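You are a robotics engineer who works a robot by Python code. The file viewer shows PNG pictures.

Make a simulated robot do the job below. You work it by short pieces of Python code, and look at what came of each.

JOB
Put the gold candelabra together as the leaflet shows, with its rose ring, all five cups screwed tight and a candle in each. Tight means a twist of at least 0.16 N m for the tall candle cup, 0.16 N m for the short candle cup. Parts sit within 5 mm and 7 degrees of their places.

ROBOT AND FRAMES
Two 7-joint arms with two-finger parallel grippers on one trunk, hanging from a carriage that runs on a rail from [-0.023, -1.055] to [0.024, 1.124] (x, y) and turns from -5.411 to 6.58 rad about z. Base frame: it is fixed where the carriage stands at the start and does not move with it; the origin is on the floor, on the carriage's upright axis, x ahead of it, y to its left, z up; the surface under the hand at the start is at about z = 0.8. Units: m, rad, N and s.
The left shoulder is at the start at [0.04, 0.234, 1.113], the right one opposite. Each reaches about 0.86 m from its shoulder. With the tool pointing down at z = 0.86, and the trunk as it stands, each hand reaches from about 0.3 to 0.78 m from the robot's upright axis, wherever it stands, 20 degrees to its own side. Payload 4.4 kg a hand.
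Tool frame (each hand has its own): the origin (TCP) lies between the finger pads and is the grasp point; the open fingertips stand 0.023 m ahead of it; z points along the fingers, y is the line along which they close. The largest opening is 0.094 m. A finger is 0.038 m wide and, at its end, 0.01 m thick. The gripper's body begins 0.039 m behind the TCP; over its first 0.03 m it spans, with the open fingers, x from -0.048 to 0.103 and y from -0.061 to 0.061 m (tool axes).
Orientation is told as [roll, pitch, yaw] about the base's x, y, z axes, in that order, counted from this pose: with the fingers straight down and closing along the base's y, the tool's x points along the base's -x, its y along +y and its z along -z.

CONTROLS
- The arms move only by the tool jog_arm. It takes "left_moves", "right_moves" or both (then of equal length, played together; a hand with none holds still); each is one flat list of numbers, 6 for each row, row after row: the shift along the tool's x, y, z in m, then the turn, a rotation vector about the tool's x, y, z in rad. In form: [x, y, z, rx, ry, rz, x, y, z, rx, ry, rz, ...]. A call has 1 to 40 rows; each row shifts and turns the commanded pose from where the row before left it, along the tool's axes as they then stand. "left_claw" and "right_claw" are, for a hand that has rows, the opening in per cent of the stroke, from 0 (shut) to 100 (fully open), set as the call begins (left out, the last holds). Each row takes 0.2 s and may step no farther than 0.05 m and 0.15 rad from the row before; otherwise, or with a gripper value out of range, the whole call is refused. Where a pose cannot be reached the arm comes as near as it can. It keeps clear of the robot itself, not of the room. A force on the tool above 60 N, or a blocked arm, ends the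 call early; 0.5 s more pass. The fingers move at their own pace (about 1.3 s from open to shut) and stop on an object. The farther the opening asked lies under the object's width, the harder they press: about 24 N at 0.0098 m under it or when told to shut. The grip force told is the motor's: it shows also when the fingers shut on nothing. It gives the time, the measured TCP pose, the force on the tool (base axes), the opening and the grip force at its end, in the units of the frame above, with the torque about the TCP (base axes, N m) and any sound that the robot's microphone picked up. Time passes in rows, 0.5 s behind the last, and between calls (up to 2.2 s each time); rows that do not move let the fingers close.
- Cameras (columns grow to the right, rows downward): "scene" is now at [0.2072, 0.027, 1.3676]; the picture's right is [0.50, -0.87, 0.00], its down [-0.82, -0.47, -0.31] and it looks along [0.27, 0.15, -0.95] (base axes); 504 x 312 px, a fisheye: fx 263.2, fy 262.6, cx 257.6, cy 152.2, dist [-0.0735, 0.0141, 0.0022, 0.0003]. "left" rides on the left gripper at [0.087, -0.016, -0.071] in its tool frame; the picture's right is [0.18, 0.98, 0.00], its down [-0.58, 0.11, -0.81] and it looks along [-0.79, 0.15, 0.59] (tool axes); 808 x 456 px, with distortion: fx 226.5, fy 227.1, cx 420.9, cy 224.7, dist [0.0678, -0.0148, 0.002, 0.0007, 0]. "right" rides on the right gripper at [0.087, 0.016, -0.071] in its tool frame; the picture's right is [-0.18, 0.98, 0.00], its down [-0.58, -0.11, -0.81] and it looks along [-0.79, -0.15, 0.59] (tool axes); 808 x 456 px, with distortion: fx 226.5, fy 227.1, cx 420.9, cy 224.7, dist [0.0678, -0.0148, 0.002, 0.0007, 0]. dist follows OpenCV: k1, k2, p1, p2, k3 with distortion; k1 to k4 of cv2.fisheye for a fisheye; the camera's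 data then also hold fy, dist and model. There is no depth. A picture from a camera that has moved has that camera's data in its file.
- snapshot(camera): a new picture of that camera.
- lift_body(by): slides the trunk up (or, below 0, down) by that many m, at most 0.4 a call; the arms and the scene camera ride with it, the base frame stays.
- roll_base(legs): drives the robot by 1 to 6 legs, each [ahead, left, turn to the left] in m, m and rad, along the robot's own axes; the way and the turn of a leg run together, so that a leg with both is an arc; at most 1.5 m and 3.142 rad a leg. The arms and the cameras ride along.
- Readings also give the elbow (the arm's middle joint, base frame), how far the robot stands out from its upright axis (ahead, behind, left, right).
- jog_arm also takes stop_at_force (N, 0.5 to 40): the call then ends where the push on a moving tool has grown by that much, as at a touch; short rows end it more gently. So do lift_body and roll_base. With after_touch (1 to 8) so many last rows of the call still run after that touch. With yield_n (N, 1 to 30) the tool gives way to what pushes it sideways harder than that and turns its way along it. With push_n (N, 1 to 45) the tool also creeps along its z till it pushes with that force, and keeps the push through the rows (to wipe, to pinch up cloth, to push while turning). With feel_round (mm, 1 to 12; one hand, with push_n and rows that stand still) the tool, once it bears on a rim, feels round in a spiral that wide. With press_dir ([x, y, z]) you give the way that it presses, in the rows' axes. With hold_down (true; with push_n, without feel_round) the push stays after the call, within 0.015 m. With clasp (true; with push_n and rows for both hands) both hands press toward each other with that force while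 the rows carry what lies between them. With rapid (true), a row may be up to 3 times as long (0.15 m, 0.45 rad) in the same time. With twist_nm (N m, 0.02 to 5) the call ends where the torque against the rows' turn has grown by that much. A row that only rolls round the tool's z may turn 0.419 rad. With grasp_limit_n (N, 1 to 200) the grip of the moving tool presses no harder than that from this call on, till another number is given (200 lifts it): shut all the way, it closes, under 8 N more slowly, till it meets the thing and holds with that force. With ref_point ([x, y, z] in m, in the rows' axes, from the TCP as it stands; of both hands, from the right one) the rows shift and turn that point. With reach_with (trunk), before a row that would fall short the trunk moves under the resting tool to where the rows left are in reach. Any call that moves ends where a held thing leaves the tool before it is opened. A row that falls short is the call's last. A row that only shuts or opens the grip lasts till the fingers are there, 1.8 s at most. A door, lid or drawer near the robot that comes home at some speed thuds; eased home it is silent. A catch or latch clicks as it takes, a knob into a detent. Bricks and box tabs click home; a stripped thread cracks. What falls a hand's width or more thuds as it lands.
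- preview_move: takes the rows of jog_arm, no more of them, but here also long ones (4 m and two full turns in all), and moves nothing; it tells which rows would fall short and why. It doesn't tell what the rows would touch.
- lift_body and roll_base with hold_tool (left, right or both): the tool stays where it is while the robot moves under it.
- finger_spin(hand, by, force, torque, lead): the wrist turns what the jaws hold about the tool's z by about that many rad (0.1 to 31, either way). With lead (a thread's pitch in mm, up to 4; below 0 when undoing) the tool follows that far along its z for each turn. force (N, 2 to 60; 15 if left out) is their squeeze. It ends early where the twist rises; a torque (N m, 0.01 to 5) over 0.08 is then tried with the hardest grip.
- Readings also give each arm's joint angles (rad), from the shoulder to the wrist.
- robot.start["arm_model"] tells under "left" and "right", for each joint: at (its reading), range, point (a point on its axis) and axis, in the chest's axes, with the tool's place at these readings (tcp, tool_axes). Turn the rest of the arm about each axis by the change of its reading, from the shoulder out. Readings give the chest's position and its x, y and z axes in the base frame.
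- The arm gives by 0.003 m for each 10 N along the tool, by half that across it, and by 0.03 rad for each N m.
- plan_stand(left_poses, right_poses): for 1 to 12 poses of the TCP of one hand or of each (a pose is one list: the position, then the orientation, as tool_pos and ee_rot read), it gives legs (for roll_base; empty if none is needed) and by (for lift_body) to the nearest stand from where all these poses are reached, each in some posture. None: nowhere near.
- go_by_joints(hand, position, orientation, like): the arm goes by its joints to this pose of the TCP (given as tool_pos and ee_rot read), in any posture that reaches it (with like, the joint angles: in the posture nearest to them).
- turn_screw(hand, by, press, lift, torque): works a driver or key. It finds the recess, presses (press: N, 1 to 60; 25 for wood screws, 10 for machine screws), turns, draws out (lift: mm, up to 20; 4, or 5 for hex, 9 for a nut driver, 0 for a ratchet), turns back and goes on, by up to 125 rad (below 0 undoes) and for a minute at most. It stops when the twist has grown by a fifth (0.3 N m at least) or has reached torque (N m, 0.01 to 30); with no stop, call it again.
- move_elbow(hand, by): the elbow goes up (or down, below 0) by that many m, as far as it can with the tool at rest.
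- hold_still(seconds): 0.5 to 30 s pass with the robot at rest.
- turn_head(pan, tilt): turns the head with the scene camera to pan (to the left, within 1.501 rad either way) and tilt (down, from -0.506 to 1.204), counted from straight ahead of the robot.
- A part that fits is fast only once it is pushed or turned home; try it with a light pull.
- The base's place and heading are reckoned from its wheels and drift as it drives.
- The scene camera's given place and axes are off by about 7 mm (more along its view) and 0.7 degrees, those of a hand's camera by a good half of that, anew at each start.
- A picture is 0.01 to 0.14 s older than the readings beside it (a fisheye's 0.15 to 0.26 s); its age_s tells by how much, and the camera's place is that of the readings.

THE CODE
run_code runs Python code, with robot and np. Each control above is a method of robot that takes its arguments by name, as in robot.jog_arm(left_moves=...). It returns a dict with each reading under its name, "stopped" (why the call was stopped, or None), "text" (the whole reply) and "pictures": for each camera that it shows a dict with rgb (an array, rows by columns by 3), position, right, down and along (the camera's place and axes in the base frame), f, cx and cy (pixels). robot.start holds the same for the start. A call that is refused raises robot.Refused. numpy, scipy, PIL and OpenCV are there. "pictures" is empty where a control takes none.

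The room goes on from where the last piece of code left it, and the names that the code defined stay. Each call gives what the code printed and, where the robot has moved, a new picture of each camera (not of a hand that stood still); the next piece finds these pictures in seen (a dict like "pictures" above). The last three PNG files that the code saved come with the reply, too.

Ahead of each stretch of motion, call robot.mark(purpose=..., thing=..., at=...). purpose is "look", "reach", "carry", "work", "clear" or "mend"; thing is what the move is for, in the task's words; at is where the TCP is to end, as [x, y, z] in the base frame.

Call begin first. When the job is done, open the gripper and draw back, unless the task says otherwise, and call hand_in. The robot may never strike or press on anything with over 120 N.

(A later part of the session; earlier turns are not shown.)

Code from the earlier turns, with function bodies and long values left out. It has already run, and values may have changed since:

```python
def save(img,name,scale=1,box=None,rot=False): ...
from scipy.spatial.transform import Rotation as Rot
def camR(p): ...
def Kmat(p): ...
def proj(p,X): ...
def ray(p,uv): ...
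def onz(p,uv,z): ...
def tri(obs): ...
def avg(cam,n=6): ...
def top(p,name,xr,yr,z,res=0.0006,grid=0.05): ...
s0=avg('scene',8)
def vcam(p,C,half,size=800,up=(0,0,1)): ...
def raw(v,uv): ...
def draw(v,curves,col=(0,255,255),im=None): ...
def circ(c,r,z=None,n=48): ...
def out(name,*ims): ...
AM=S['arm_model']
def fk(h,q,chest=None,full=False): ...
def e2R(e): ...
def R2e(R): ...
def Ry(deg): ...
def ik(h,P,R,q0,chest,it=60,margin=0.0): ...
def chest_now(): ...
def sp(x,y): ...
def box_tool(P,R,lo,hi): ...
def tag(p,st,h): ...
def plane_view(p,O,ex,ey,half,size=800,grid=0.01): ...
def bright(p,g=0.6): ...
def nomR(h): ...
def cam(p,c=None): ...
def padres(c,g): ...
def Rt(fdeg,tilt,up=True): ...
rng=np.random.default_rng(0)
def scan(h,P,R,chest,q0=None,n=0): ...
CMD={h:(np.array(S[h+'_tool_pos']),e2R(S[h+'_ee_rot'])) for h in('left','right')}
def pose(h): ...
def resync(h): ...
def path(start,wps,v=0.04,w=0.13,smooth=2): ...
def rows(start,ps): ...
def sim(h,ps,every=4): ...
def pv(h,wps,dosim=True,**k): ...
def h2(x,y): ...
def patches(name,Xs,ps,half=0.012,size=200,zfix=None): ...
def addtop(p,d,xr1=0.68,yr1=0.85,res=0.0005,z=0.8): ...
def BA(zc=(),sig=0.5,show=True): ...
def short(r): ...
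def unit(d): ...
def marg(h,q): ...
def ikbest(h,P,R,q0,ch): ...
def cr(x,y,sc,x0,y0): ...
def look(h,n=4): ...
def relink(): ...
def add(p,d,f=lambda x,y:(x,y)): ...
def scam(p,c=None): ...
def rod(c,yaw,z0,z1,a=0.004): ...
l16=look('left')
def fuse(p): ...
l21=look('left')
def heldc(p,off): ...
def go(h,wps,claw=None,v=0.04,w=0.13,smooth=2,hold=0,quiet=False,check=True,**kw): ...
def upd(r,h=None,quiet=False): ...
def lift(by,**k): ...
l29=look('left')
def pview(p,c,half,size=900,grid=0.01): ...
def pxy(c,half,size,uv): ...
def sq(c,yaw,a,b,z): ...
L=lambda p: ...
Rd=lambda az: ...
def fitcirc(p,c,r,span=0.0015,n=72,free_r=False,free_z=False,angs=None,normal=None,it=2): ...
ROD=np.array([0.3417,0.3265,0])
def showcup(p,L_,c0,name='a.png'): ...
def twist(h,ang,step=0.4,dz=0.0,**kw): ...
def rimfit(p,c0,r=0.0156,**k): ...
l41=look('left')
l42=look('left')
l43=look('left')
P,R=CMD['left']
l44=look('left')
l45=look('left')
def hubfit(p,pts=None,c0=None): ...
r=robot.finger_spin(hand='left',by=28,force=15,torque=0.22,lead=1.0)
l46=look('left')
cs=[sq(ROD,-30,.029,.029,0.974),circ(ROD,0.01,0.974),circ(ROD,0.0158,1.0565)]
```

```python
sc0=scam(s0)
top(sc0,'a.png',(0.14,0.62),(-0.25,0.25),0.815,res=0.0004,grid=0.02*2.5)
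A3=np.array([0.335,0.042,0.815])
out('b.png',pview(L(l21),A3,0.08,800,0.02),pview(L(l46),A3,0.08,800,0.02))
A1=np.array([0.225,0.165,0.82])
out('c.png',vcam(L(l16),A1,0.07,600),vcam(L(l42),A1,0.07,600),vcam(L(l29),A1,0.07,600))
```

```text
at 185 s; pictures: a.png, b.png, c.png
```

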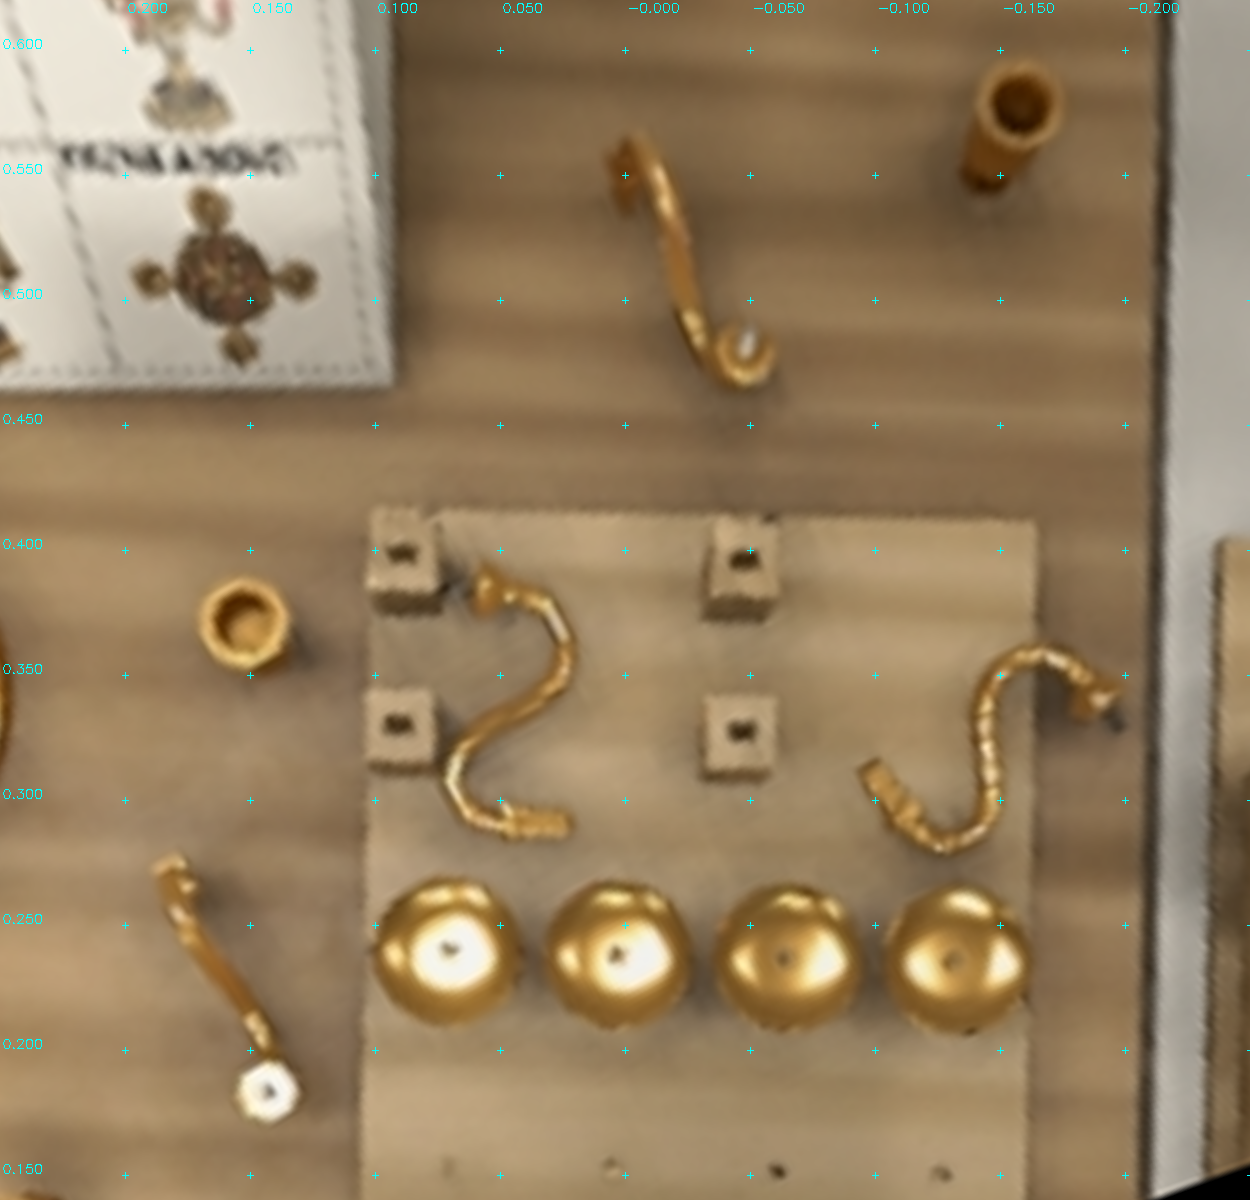

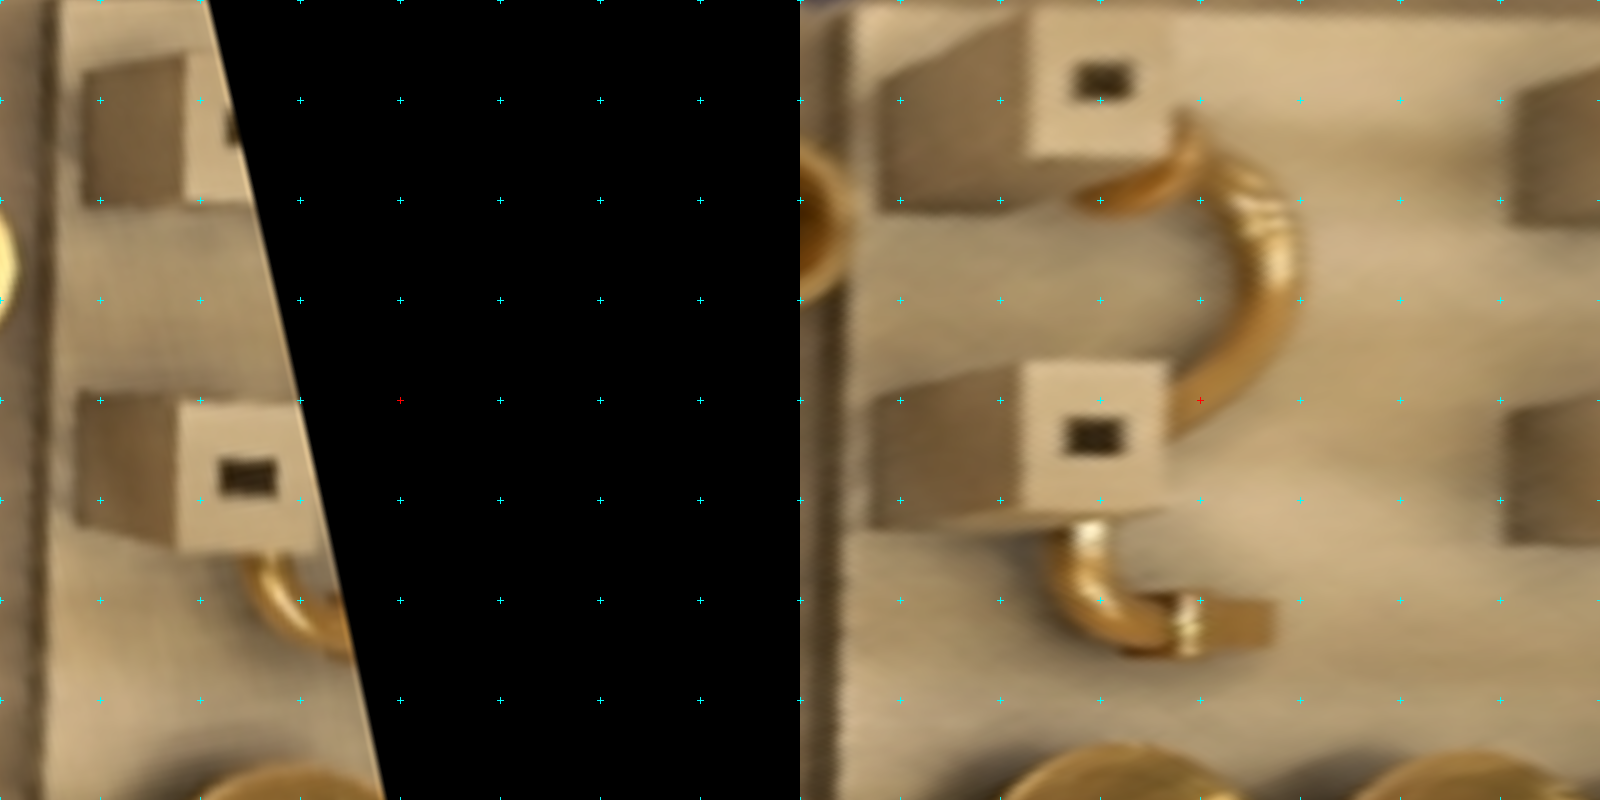

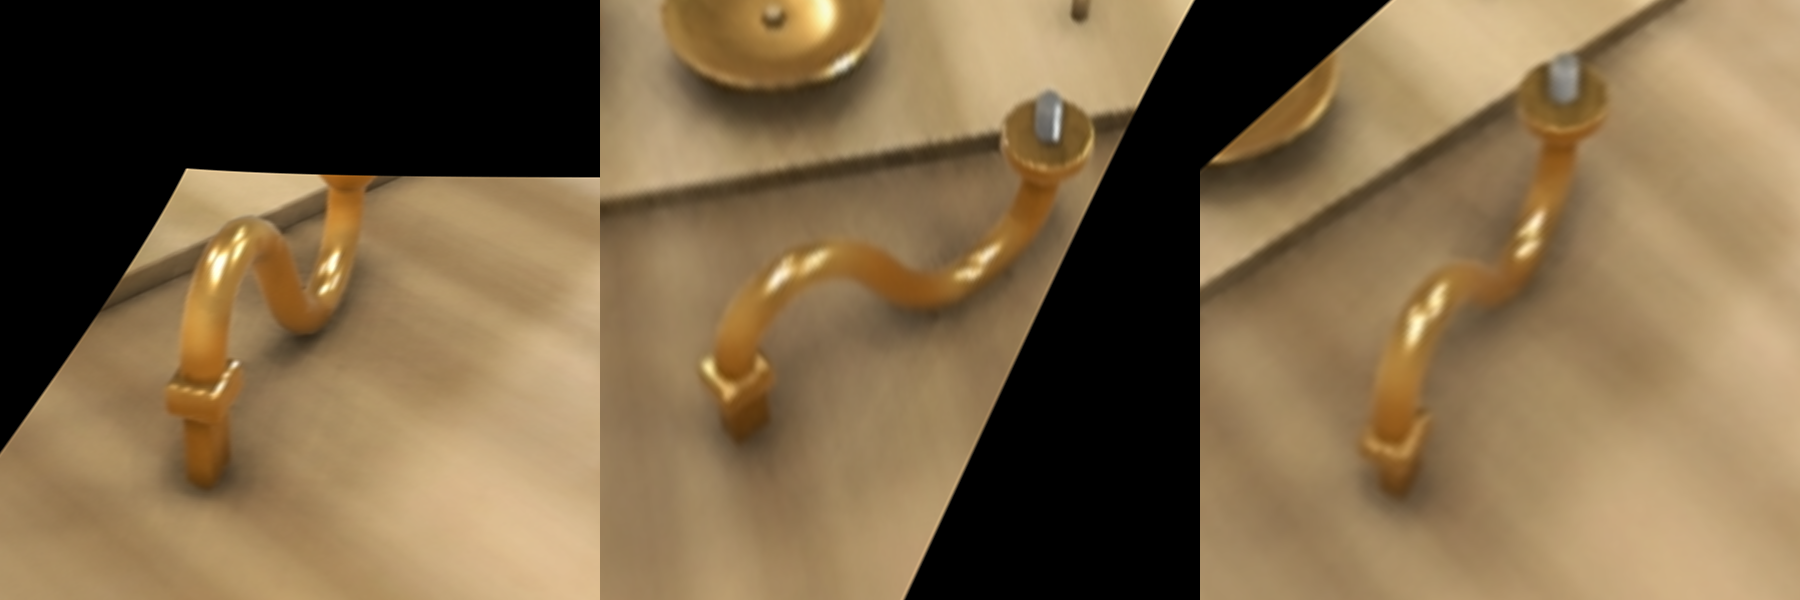

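```python
Z=np.array([0,0,1.])
def insR(az,sgn,dang=57.6):
    u=unit(az); n=np.cross(u,Z)*sgn; z=-n; x=-np.cos(np.radians(dang))*u+np.sin(np.radians(dang))*Z
    return np.stack([x,np.cross(z,x),z],1), ROD+0.0625*u+0.017*n
resync('right')
def chk(h,wps,every=100):
    ps=path(CMD[h],wps); sim(h,ps,every)
    pp=ps if len(ps)<=40 else path(CMD[h],wps,v=0.1,w=0.3)
    print(robot.preview_move(**{h+'_moves':rows(CMD[h],pp)})['text'])
A3=np.array([0.334,0.045,0]); R3=Rd(122.4)
RI,TI=insR(-30,1)
chk('right',[(A3+[0,0,0.9],R3),(A3+[0,0,0.834],R3),(A3+[0,0,0.92],R3),(TI-0.08*unit(60)+[0,0,1.02],RI),(TI+[0,0,1.01],RI),(TI+[0,0,0.981],RI)],12)
A4=np.array([0.322,-0.145,0]); R4=Rd(180)
RI,TI=insR(150,-1)
chk('right',[(A4+[0,0,0.9],R4),(A4+[0,0,0.834],R4),(A4+[0,0,0.92],R4),(TI-0.08*unit(60)+[0,0,1.02],RI),(TI+[0,0,1.01],RI),(TI+[0,0,0.981],RI)],12)
```

```text
0 [0.5077 0.0604 1.1771] [ 1.56  0.05 -1.14  1.43  1.49 -2.    1.39] 0.0001 elbow [ 0.42 -0.22  1.21]
12 [0.3341 0.0462 0.9002] [ 0.99  0.19 -1.43  2.02  1.05 -1.81  2.73] 0.0 elbow [ 0.35 -0.28  1.  ]
24 [0.3461 0.1954 1.0105] [ 0.49  0.06 -1.17  2.1   0.04 -0.83  2.98] 0.0 elbow [ 0.23 -0.23  0.87]
29 [0.3873 0.2805 0.981 ] [ 0.42 -0.16 -1.12  1.71 -0.11 -0.48  2.98] 0.0002 elbow [ 0.2  -0.15  0.87]
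every row is in reach
0 [0.5083 0.0556 1.1785] [ 1.56  0.06 -1.13  1.44  1.5  -2.    1.36] 0.0001 elbow [ 0.42 -0.23  1.21]
12 [ 0.322  -0.145   0.8546] [ 0.88  0.75 -1.43  2.3   0.97 -1.64  1.49] 0.0 elbow [ 0.27 -0.47  1.01]
24 [0.2849 0.0422 0.9647] [ 0.66  0.43 -1.06  2.28  1.27 -1.27  2.43] 0.0 elbow [ 0.27 -0.36  0.93]
36 [0.2438 0.2726 1.0175] [-0.36 -0.4  -0.99  2.03  0.19 -0.66  3.  ] 0.0065 elbow [-0.06 -0.06  0.88]
37 [0.255 0.301 1.016] [-0.32 -0.4  -0.99  1.94  0.23 -0.56  3.  ] 0.0264 elbow [-0.05 -0.06  0.88]
38 [0.2712 0.3293 1.0061] [-0.22 -0.4  -0.98  1.82  0.3  -0.47  3.  ] 0.0399 elbow [-0.02 -0.06  0.87]
39 [0.2786 0.3423 0.9905] [-0.17 -0.4  -0.97  1.74  0.34 -0.42  3.  ] 0.0409 elbow [-0.   -0.06  0.87]
40 [0.2791 0.343  0.981 ] [-0.17 -0.4  -0.97  1.72  0.34 -0.4   3.  ] 0.0372 elbow [ 0.   -0.06  0.87]
right hand would fall short: row 15, 16, 17, 18 (row 15: the arm would meet the robot's body; short by 0.022 m and 0.14 rad; another posture of the arm reaches the last pose; with reach_with the robot looks for a place from which the rows are in reach)
at 185 s; pictures: scene
```

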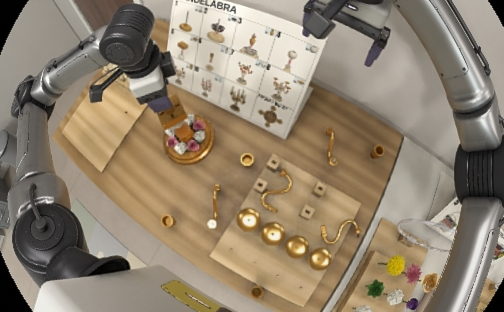

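```python
print({k:v for k,v in robot.preview_move(right_moves=[0,0,0.02,0,0,0]).items()})
def chestat(y,lift,head=0):
    return np.array([0.0216*y,y,1.1124+lift]),Rot.from_euler('z',head,degrees=True).as_matrix()
def sols(h,P,R,ch,n=40,margin=0.15,minel=1.0):
    lim=np.array(AM[h]['range']); S_=[]
    for i in range(n):
        q0=rng.uniform(lim[:,0]+.3,lim[:,1]-.3); q0[0]=rng.uniform(.6,2.2); q0[2]=rng.uniform(-2.2,-.6)
        q,e,pts=ik(h,np.array(P,float),R,q0,ch,it=50,margin=margin)
        if e<1e-3 and marg(h,q)>margin-.03 and pts[3][2]>minel: S_.append((q,pts[3]))
    return S_
RI,TI=insR(-30,1)
for nm,P,R in(('pick A3',A3+[0,0,0.834],R3),('S1',TI+[0,0,0.99],RI),('S3',insR(150,-1)[1]+[0,0,0.99],insR(150,-1)[0]),('S4 A4',insR(-120,-1)[1]+[0,0,0.99],insR(-120,-1)[0])):
    print(nm)
    for q,el in sorted(sols('right',P,R,chestat(0,0.086)),key=lambda a:a[0][0])[::2]: print('  ',np.round(q,2),np.round(el,2))
```

```text
{'stopped': None, 'text': 'every row is in reach', 'every row is in reach': '', 'pictures': {}}
pick A3
   [ 1.12  0.2  -1.73  1.92 -2.07  1.51 -0.36] [ 0.37 -0.28  1.03]
   [ 1.15  0.19 -1.76  1.92  1.09 -1.48  2.8 ] [ 0.38 -0.28  1.04]
   [ 1.18  0.19 -1.79  1.92  1.11 -1.45  2.82] [ 0.38 -0.27  1.05]
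   [ 1.24  0.17 -1.85  1.92 -2.    1.38 -0.29] [ 0.39 -0.27  1.07]
   [ 1.55  0.03 -2.17  1.92 -1.83  1.02 -0.16] [ 0.41 -0.22  1.17]
S1
   [ 1.05 -0.06 -1.71  1.72  2.6   0.77  1.02] [ 0.36 -0.18  1.01]
   [ 1.06 -0.06 -1.71  1.72 -0.54 -0.78 -2.11] [ 0.36 -0.18  1.01]
   [ 1.06 -0.06 -1.72  1.72 -0.54 -0.78 -2.1 ] [ 0.36 -0.18  1.01]
   [ 1.12 -0.07 -1.78  1.72  2.59  0.82  1.12] [ 0.37 -0.18  1.03]
   [ 1.21 -0.09 -1.86  1.72  2.59  0.87  1.24] [ 0.38 -0.17  1.06]
   [ 1.23 -0.1  -1.88  1.72  2.59  0.89  1.27] [ 0.39 -0.17  1.07]
   [ 1.32 -0.13 -1.96  1.72 -0.54 -0.94 -1.76] [ 0.39 -0.16  1.1 ]
   [ 1.36 -0.15 -2.    1.72 -0.54 -0.97 -1.7 ] [ 0.4  -0.15  1.11]
S3
S4 A4
   [ 0.96 -0.23 -1.34  1.09  2.44 -1.37  2.16] [ 0.34 -0.12  1.  ]
   [ 1.   -0.23 -1.39  1.09  2.51 -1.35  2.13] [ 0.34 -0.12  1.01]
   [ 1.06 -0.22 -1.48  1.09  2.62 -1.31  2.08] [ 0.35 -0.12  1.02]
   [ 1.08 -0.22 -1.52  1.09 -0.48  1.3  -1.09] [ 0.36 -0.12  1.03]
   [ 1.12 -0.22 -1.57  1.09 -0.4   1.28 -1.13] [ 0.36 -0.12  1.04]
   [ 1.16 -0.22 -1.63  1.09 -0.33  1.27 -1.17] [ 0.37 -0.12  1.05]
   [ 1.25 -0.23 -1.77  1.09 -0.14  1.25 -1.27] [ 0.38 -0.12  1.08]
   [ 1.27 -0.23 -1.81  1.09 -0.1   1.24 -1.3 ] [ 0.38 -0.12  1.09]
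   [ 1.31 -0.24 -1.87  1.09 -0.01  1.24 -1.35] [ 0.38 -0.11  1.1 ]
at 185 s; pictures: scene
```

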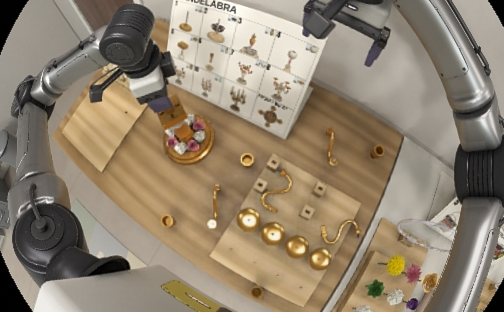

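```python
def track(h,ps,q,ch,elz=None):
    worst=9; emin=9; err=0; Q=[]
    for p,r in ps:
        q,e,pts=ik(h,p,r,q,ch,it=25,margin=0.05); err=max(err,e)
        # nullspace nudge: keep the elbow near the shoulder's height less 0.08, and away from joint ends
        P_,R_,pts,axs=fk(h,q,ch,True); J=np.r_[np.cross(axs,P_-pts).T,axs.T]; nv=np.linalg.svd(J)[2][-1]
        def cost(qq):
            lim=np.array(AM[h]['range']); m=np.minimum(qq-lim[:,0],lim[:,1]-qq)
            return 40*(fk(h,qq,ch,True)[2][3][2]-(ch[0][2]-0.08))**2+np.sum(np.maximum(0.35-m,0)**2)*3
        c=[cost(q+s*nv) for s in(-.12,0,.12)]; q=q+(-.12,0,.12)[int(np.argmin(c))]*nv
        q,e,pts=ik(h,p,r,q,ch,it=10,margin=0.05)
        worst=min(worst,marg(h,q)); emin=min(emin,pts[3][2]); Q.append(q)
    return round(err,3),round(worst,2),round(emin,2),Q
def seq(G,Rg,az,sgn):
    RI,TI=insR(az,sgn); return path((G+[0,0,0.834],Rg),[(G+[0,0,0.93],Rg),(TI-0.08*RI[:,2]+[0,0,1.02],RI),(TI+[0,0,1.01],RI),(TI+[0,0,0.981],RI)],v=0.06,w=0.2,smooth=0)
for h,q0s in(('right',[[1.3,0.3,-1.6,2,1.2,-1.6,1.8]]),('left',[[1.3,0.6,-1.2,2,1.2,-1.6,0]])):
  for y,hd in([(0,0),(0,30),(-0.1,30),(-0.1,50),(-0.2,30),(-0.2,50),(0.1,20)] if h=='right' else [(-0.2,0),(-0.3,0),(-0.4,0),(-0.3,-20),(-0.4,20),(-0.2,-30)]):
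    ch=chestat(y,0.12,hd); o=[]
    for G,Rg,az,sg in((A3,R3,-30,1),(A4,R4,150,-1)):
        q,e,_=ik(h,G+[0,0,0.834],Rg,q0s[0],ch,it=100,margin=0.1)
        a,b,c,Q=track(h,seq(G,Rg,az,sg),q,ch); o.append(f'e{a} m{b} el{c} q0 {np.round(Q[0],1)} q1 {np.round(Q[-1],1)}')
    print(h,y,hd,'\n   ',o[0],'\n   ',o[1])
```

```text
right 0 0 
    e0.0 m0.0 el0.88 q0 [ 1.1  0.2 -1.6  2.   1.1 -1.6  2.8] q1 [ 0.3 -0.2 -1.   1.6  0.  -0.4  2.7] 
    e0.03 m0.0 el0.86 q0 [ 1.2  0.7 -1.8  2.3  1.1 -1.4  1.6] q1 [-0.2 -0.4 -0.9  1.6  0.6 -0.3  2.8]
right 0 30 
    e0.105 m0.0 el0.86 q0 [ 1.2  0.9 -1.7  2.2  1.2 -1.2  2.7] q1 [ 0.  -0.1 -0.6  2.  -0.1 -0.5  2.7] 
    e0.049 m0.0 el0.86 q0 [ 1.   1.3 -1.8  2.5  0.8 -1.3  1.9] q1 [-0.3 -0.4 -0.6  1.9  0.5 -0.3  2.7]
right -0.1 30 
    e0.11 m0.0 el0.87 q0 [ 1.4  0.5 -1.9  1.9  1.4 -1.2  2.7] q1 [ 0.2 -0.3 -0.6  1.7 -0.3 -0.4  2.7] 
    e0.081 m0.0 el0.86 q0 [ 1.1  0.9 -1.8  2.4  0.9 -1.4  2.1] q1 [ 0.2 -0.3 -0.9  1.5  2.2  0.6  1.4]
right -0.1 50 
    e0.138 m0.0 el0.86 q0 [ 1.2  1.  -1.8  2.1  1.3 -1.   2.8] q1 [ 0.  -0.2 -0.3  1.9 -0.3 -0.5  2.7] 
    e0.081 m0.0 el0.86 q0 [ 0.5  1.3 -1.4  2.5  0.8 -1.3  2.2] q1 [ 0.1 -0.3 -0.6  1.8  2.2  0.5  1.2]
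right -0.2 30 
    e0.019 m0.0 el0.89 q0 [ 0.8  0.1 -1.2  1.7  0.8 -1.9  2.8] q1 [ 0.4 -0.4 -0.5  1.3 -0.3 -0.3  2.7] 
    e0.087 m0.0 el0.88 q0 [ 1.2  0.7 -1.8  2.3  1.  -1.5  2.2] q1 [ 0.9 -0.4 -1.6  1.1  2.4  0.9  2.3]
right -0.2 50 
    e0.063 m0.0 el0.87 q0 [ 0.3  0.2 -0.5  2.   0.3 -2.   2.5] q1 [ 0.2 -0.3 -0.2  1.6 -0.5 -0.3  2.7] 
    e0.096 m0.0 el0.86 q0 [ 1.   1.  -1.7  2.5  0.9 -1.5  2.4] q1 [ 0.3 -0.4 -0.5  1.4  2.   0.5  1.5]
right 0.1 20 
    e0.017 m0.0 el0.86 q0 [ 0.9  0.8 -1.6  2.4  1.  -1.6  2.9] q1 [ 0.   0.2 -0.7  2.1 -0.  -0.5  2.7] 
    e0.027 m0.0 el0.87 q0 [ 1.1  1.5 -1.8  2.5  0.9 -1.2  1.5] q1 [-0.5 -0.4 -0.6  2.1  0.4 -0.5  2.7]
left -0.2 0 
    e0.071 m0.0 el1.06 q0 [ 0.9  1.  -1.5  2.3  1.  -1.4  0.3] q1 [ 0.2  1.2 -0.8  2.2 -0.6 -1.9 -0.8] 
    e0.174 m0.0 el1.0 q0 [ 0.8  0.5 -1.4  2.2  0.9 -1.8  1.6] q1 [ 1.2  1.5 -2.2  2.3 -0.5 -2.  -1.4]
left -0.3 0 
    e0.005 m0.02 el1.12 q0 [ 0.8  1.3 -1.3  2.2  1.1 -1.3 -0. ] q1 [-0.   1.3 -0.6  2.  -0.5 -1.7 -0.6] 
    e0.08 m0.0 el1.04 q0 [ 0.8  0.8 -1.4  2.3  1.  -1.7  1.4] q1 [ 1.4  1.7 -2.3  2.1 -0.5 -1.6 -1.4]
left -0.4 0 
    e0.0 m0.25 el1.19 q0 [ 0.7  1.5 -1.2  2.1  1.2 -1.2 -0.3] q1 [ 0.4  1.5 -1.1  1.8 -0.4 -1.5 -0.3] 
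    e0.039 m0.0 el1.1 q0 [ 0.8  1.1 -1.3  2.3  1.  -1.5  1.2] q1 [-0.4  1.8 -0.8  1.8 -0.3 -1.5 -0.9]
left -0.3 -20 
    e0.017 m0.0 el1.17 q0 [ 0.6  1.8 -1.5  2.4  1.  -0.9  0.2] q1 [ 1.6  2.  -2.5  2.1 -0.4 -1.7 -0.3] 
    e0.047 m0.0 el1.09 q0 [ 0.6  1.1 -1.3  2.4  0.9 -1.5  1.6] q1 [ 1.1  2.  -2.4  2.1 -0.5 -1.7 -1. ]
left -0.4 20 
    e0.0 m0.35 el1.13 q0 [ 1.1  1.  -1.4  1.8  1.2 -1.4 -0.5] q1 [ 1.2  1.  -1.7  1.6 -0.4 -1.4 -0.5] 
    e0.0 m0.0 el1.05 q0 [ 0.9  0.7 -1.4  2.1  1.  -1.6  1. ] q1 [ 1.4  1.3 -2.1  1.7 -0.4 -1.3 -1.4]
left -0.2 -30 
    e0.063 m0.0 el1.22 q0 [ 0.3  1.7 -1.3  2.5  0.8 -0.9  0.6] q1 [-1.   2.  -0.6  2.3  0.4 -2.   0.9] 
    e0.265 m0.0 el0.99 q0 [ 0.7  1.  -1.4  2.4  0.9 -1.6  1.9] q1 [ 0.3  1.8 -2.   2.3 -0.1 -2.  -0.5]
at 185 s; pictures: none, as the robot has not moved
```

```python
def seq(G,Rg,az,sgn):
    RI,TI=insR(az,sgn); return path((G+[0,0,0.834],Rg),[(G+[0,0,0.90],Rg),(TI-0.08*RI[:,2]+[0,0,1.02],RI),(TI+[0,0,1.01],RI),(TI+[0,0,0.981],RI)],v=0.08,w=0.3,smooth=0)
KEY={'A1':(.225,.165,.85),'A2':(.515,-.02,.85),'p1':(.238,.07,.83),'p4':(.238,-.132,.83),'C2':(.125,.24,.85),'C3':(.553,-.145,.85),'C4':(.04,-.015,.85),'s60':(.399,.425,1.08),'s-120':(.285,.228,1.08),'s150':(.243,.383,1.08),'s-30':(.44,.27,1.08)}
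for y,hd,lf in[(-0.33,10,.15),(-0.33,25,.15),(-0.28,35,.15),(-0.33,25,.22),(-0.38,15,.15),(-0.25,45,.18)]:
    ch=chestat(y,lf,hd); o=[]
    for G,Rg,az,sg in((A3,R3,-30,1),(A4,R4,150,-1)):
        q,e,_=ik('left',G+[0,0,0.834],Rg,[1.3,0.6,-1.2,2,1.2,-1.6,0],ch,it=100,margin=0.1)
        a,b,c,Q=track('left',seq(G,Rg,az,sg),q,ch); o.append(f'e{a} m{b} el{c} q0 {np.round(Q[0],1)} q1 {np.round(Q[-1],1)}')
    k={}
    for nm,P in KEY.items():
        az=np.degrees(np.arctan2(P[1]-y,P[0]))+150
        k[nm]=ikbest('left',P,Rd(az),[1.3,0.9,-1.3,1.8,1.4,-1.6,0],ch)[0]
    print(y,hd,lf,'\n   ',o[0],'\n   ',o[1],'\n   ',k)
```

```text
-0.33 10 0.15 
    e0.0 m0.12 el1.16 q0 [ 1.   1.1 -1.5  2.1  1.1 -1.4 -0.2] q1 [ 1.1  1.2 -1.9  1.8 -0.3 -1.6 -0.4] 
    e0.052 m0.0 el1.06 q0 [ 0.9  0.7 -1.4  2.1  1.  -1.7  1.2] q1 [ 1.4  1.4 -2.3  1.9 -0.4 -1.6 -1.3] 
    {'A1': 0.4, 'A2': 0.4, 'p1': 0.3, 'p4': 0.2, 'C2': 0.4, 'C3': 0.4, 'C4': -1, 's60': 0.4, 's-120': 0.4, 's150': 0.4, 's-30': 0.4}
-0.33 25 0.15 
    e0.0 m0.21 el1.13 q0 [ 1.1  0.8 -1.5  1.9  1.1 -1.4 -0.3] q1 [ 1.3  0.8 -2.   1.6 -0.3 -1.6 -0.4] 
    e0.019 m0.0 el1.05 q0 [ 0.9  0.4 -1.4  2.   1.  -1.7  1. ] q1 [ 1.5  1.  -2.3  1.8 -0.4 -1.5 -1.3] 
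    {'A1': 0.4, 'A2': 0.4, 'p1': 0.4, 'p4': 0.4, 'C2': 0.4, 'C3': 0.2, 'C4': -1, 's60': -1, 's-120': 0.4, 's150': 0.4, 's-30': 0.4}
-0.28 35 0.15 
    e0.0 m0.15 el1.11 q0 [ 1.1  0.5 -1.6  1.8  1.1 -1.5 -0.3] q1 [ 1.4  0.5 -2.1  1.6 -0.2 -1.6 -0.4] 
    e0.015 m0.0 el1.04 q0 [ 0.9  0.1 -1.5  1.8  1.  -1.7  1. ] q1 [ 1.5  0.7 -2.3  1.8 -0.3 -1.6 -1.4] 
    {'A1': 0.4, 'A2': 0.2, 'p1': 0.4, 'p4': 0.4, 'C2': 0.4, 'C3': -1, 'C4': 0.03, 's60': -1, 's-120': 0.4, 's150': 0.4, 's-30': 0.4}
-0.33 25 0.22 
    e0.0 m0.23 el1.17 q0 [ 1.   0.7 -1.6  1.7  1.  -1.3 -0.4] q1 [ 1.3  0.6 -2.3  1.4 -0.2 -1.6 -0.1] 
    e0.015 m0.0 el1.09 q0 [ 0.8  0.4 -1.5  1.8  0.9 -1.6  1. ] q1 [ 1.2  1.  -2.2  1.6 -0.4 -1.5 -1.2] 
    {'A1': 0.4, 'A2': 0.4, 'p1': 0.4, 'p4': 0.4, 'C2': 0.4, 'C3': 0.1, 'C4': 0.2, 's60': -1, 's-120': 0.4, 's150': 0.4, 's-30': 0.4}
-0.38 15 0.15 
    e0.0 m0.31 el1.16 q0 [ 1.   1.1 -1.4  1.9  1.1 -1.3 -0.4] q1 [ 1.1  1.1 -1.8  1.6 -0.4 -1.5 -0.4] 
    e0.015 m0.0 el1.08 q0 [ 0.9  0.7 -1.4  2.1  1.  -1.6  1. ] q1 [ 1.3  1.3 -2.2  1.7 -0.4 -1.4 -1.3] 
    {'A1': 0.4, 'A2': 0.4, 'p1': 0.4, 'p4': 0.3, 'C2': 0.4, 'C3': 0.4, 'C4': -1, 's60': -1, 's-120': 0.4, 's150': 0.4, 's-30': 0.4}
-0.25 45 0.18 
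    e0.0 m0.2 el1.13 q0 [ 1.1  0.2 -1.6  1.6  1.1 -1.4 -0.4] q1 [ 1.4  0.2 -2.3  1.4 -0.1 -1.6 -0.3] 
    e0.009 m0.0 el1.06 q0 [ 0.9 -0.1 -1.6  1.6  0.9 -1.7  0.9] q1 [ 1.4  0.5 -2.3  1.6 -0.3 -1.6 -1.4] 
    {'A1': 0.4, 'A2': -1, 'p1': 0.4, 'p4': 0.4, 'C2': 0.4, 'C3': -1, 'C4': 0.1, 's60': -1, 's-120': 0.4, 's150': 0.4, 's-30': 0.4}
at 185 s; pictures: none, as the robot has not moved
```

```python
robot.mark(purpose='clear',thing='tall candle cup',at=[0.342,0.326,1.12])
lift(0.065)
robot.mark(purpose='reach',thing='candelabra arm (lying)',at=[0.334,0.045,0.835])
go('right',[([0.42,-0.25,1.24],CMD['right'][1])],v=0.045)
th=np.radians(12); d=Rot.from_euler('z',-th/2).as_matrix()@[-0.0073,-0.34,0]
r=upd(robot.roll_base(legs=[[float(d[0]),float(d[1]),float(th)]])); print(r['robot x, y, heading'],r['chest position'],r['chest axes'])
resync('left'); resync('right'); s10=look('scene',6); l47=look('left')
```

```text
t 186.1  chest z 1.2646
  left [0.3402, 0.328, 1.1189] [-0.002, 0.009, -0.744] F [-0.9, -0.2, 0.0] T [-0.01, -0.02, 0.0] w 0.0467 0.1 q [ 0.83  1.23 -0.66  2.4   1.56 -1.88  0.31]
  right [0.514, 0.061, 1.2495] [0.002, 0.0, 0.001] F [0.2, -0.3, -0.1] T [0.01, 0.02, 0.04] w 0.0939 0.1 q [ 1.57  0.04 -1.13  1.4   1.49 -2.    1.34]
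left err [-2.6  2.3 -1. ]
right err [ 0.8  0.1 -1.3]
t 188.4  chest z 1.267
  right [0.4206, -0.2507, 1.2433] [0.003, 0.0, 0.001] F [0.1, 0.1, 0.4] T [0.02, -0.03, -0.02] w 0.0939 0.2 q [ 1.75  0.98 -1.37  2.1   1.84 -1.82  1.17]
  err [ 0.6 -0.7  3.3] [0.001 0.    0.   ]
t 190.8  chest z 1.2662
  left [0.2602, 0.0426, 1.1201] [0.001, 0.011, -0.539] F [0.9, 0.6, 0.6] T [-0.03, 0.03, 0.01] w 0.0467 0.1 q [ 0.82  1.23 -0.66  2.4   1.56 -1.87  0.31]
  right [0.4552, -0.5059, 1.2419] [-0.001, 0.001, 0.206] F [0.0, 0.3, -0.1] T [-0.01, 0.01, -0.01] w 0.0939 0.0 q [ 1.75  0.97 -1.37  2.1   1.84 -1.82  1.17]
[-0.0048, -0.3508, 0.206] [-0.0076, -0.3467, 1.2662] [[0.9789, 0.2043, 0.0001], [-0.2043, 0.9789, 0.0003], [0.0, -0.0004, 1.0]]
left pic 60 tool-cmd [0. 0. 0.] cam-cmd [-0.9 -1.3 -0.8] fk-cmd [-0.4  0.9 -0.4]
at 191 s; pictures: scene, right, left
```

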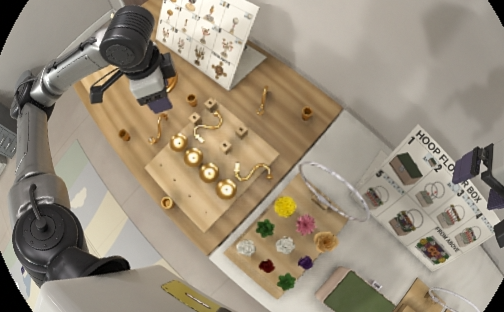

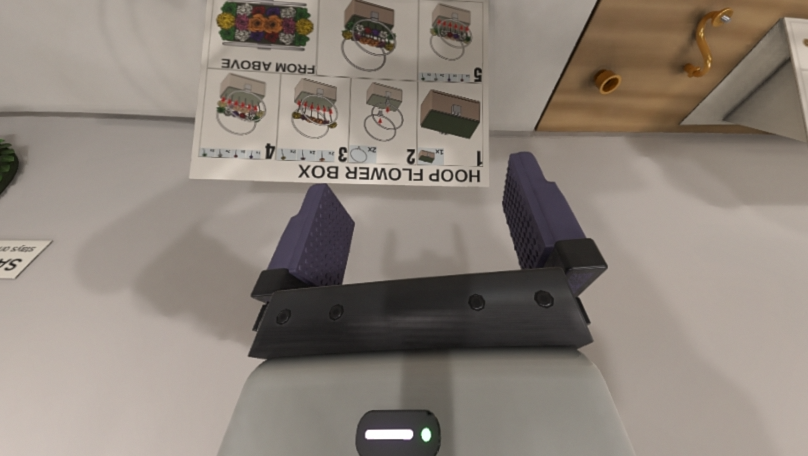

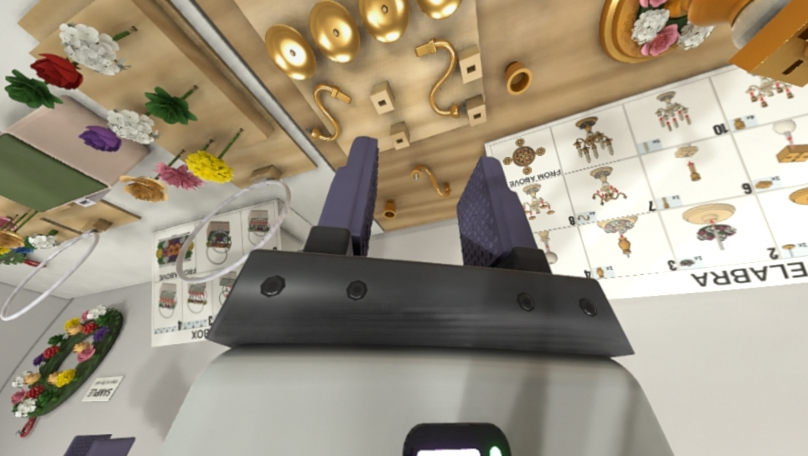

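```python
go('left',[(A3+[0,0,0.96],R3),(A3+[0,0,0.885],R3,0.02)],claw=32)
l48=look('left')
out('a.png',pview(l48,A3+[0,0,0.817],0.07,1000,0.01))
```

```text
t 193.6  chest z 1.2653
  left [0.3351, 0.0438, 0.8862] [0.003, 0.002, -1.005] F [-0.7, 0.4, 0.3] T [0.0, -0.03, -0.01] w 0.0297 0.0 q [ 0.59  1.   -0.98  1.97  1.02 -1.49 -0.37]
  err [ 1.1 -1.2  1.2] [ 0.0033 -0.0015  0.0003]
left pic 61 tool-cmd [ 1.1 -1.2  1.2] cam-cmd [ 0.4 -2.3 -1.1] fk-cmd [-0.2  0.7 -0.6]
at 194 s; pictures: scene, left, a.png
```

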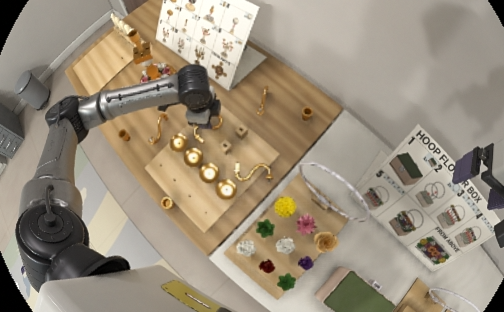

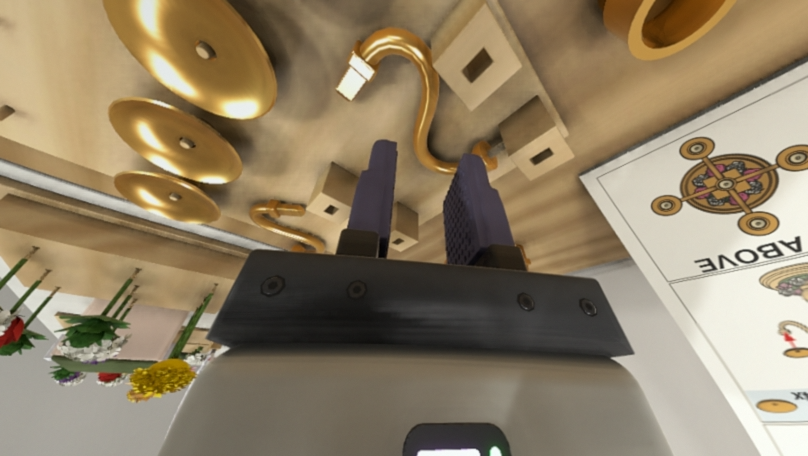

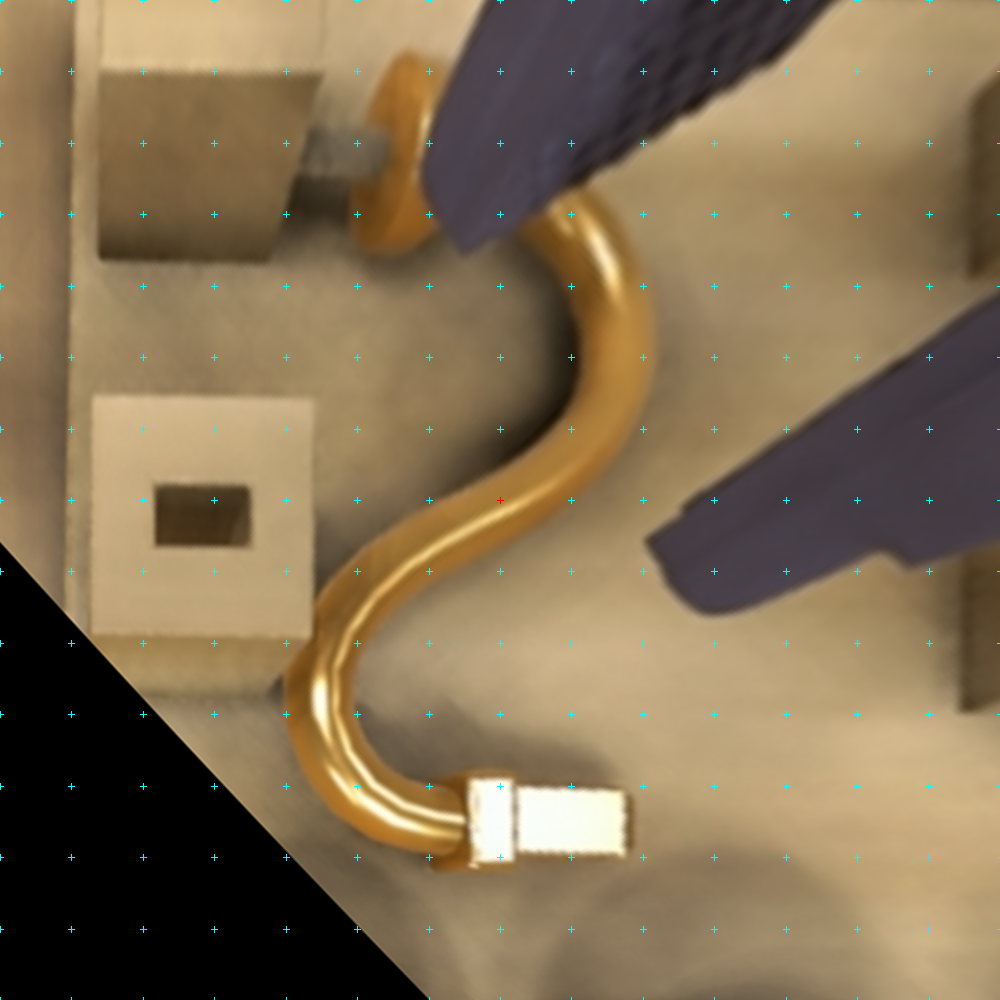

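```python
from scipy.interpolate import CubicSpline
cl=pxy(A3+[0,0,0.817],0.07,1000,[(465,822),(420,818),(375,800),(340,765),(321,715),(325,660),(350,608),(400,560),(450,532),(500,508),(550,480),(590,440),(613,390),(617,335),(605,280),(575,225),(540,195)])
s=np.r_[0,np.cumsum(np.linalg.norm(np.diff(cl,axis=0),axis=1))]; CL=CubicSpline(s,cl)(np.linspace(0,s[-1],300))
def strip(CL,c,az):
    d=unit(az); y=unit(az+90); a=(CL-c)@d; b=(CL-c)@y; m=(np.abs(a)<0.019)&(np.abs(b)<0.016); return b[m].max()-b[m].min(),(b[m].max()+b[m].min())/2
for sh in(0,0.003):
    c=np.array([0.3312,0.0481,0.817])+sh*unit(-57)
    print(sh,[(a,np.round(np.array(strip(CL,c,a))*1000,1).tolist()) for a in(-62,-59,-56,-53,-50,-47)])
```

```text
0 [(-62, [3.8, 0.5]), (-59, [1.8, 0.4]), (-56, [2.5, 0.2]), (-53, [3.7, 0.3]), (-50, [5.1, 0.3]), (-47, [6.7, 0.3])]
0.003 [(-62, [4.5, 1.6]), (-59, [3.5, 1.1]), (-56, [2.6, 0.4]), (-53, [3.7, 0.5]), (-50, [5.1, 0.7]), (-47, [6.7, 0.9])]
at 194 s; pictures: none, as the robot has not moved
```

```python
G=np.array([0.3312,0.0481,0])+0.003*unit(-56)+0.0004*unit(34); R3=Rd(124)
r=go('left',[(G+[-0.0004,0.0009,0.87],R3),(G+[-0.0004,0.0009,0.834],R3)],claw=26,v=0.005,smooth=0,stop_at_force=4)
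l49=look('left')
out('a.png',pview(l49,A3+[0,0,0.817],0.07,900,0.01),vcam(l49,[0.29,0.04,0.817],0.025,900))
```

```text
t 196.6  chest z 1.2653
  left [0.334, 0.0465, 0.8336] [0.004, 0.001, -0.98] F [0.0, 0.1, -0.2] T [-0.04, 0.0, -0.01] w 0.0248 0.0 q [ 0.53  0.96 -1.01  1.87  0.95 -1.4  -0.39]
  err [ 1.2 -0.2 -0.4] [ 0.0031 -0.0028 -0.0026]
left pic 62 tool-cmd [ 1.2 -0.2 -0.4] cam-cmd [ 1.9 -1.5 -0.2] fk-cmd [ 0.3 -0.2 -0.5]
at 197 s; pictures: scene, left, a.png
```

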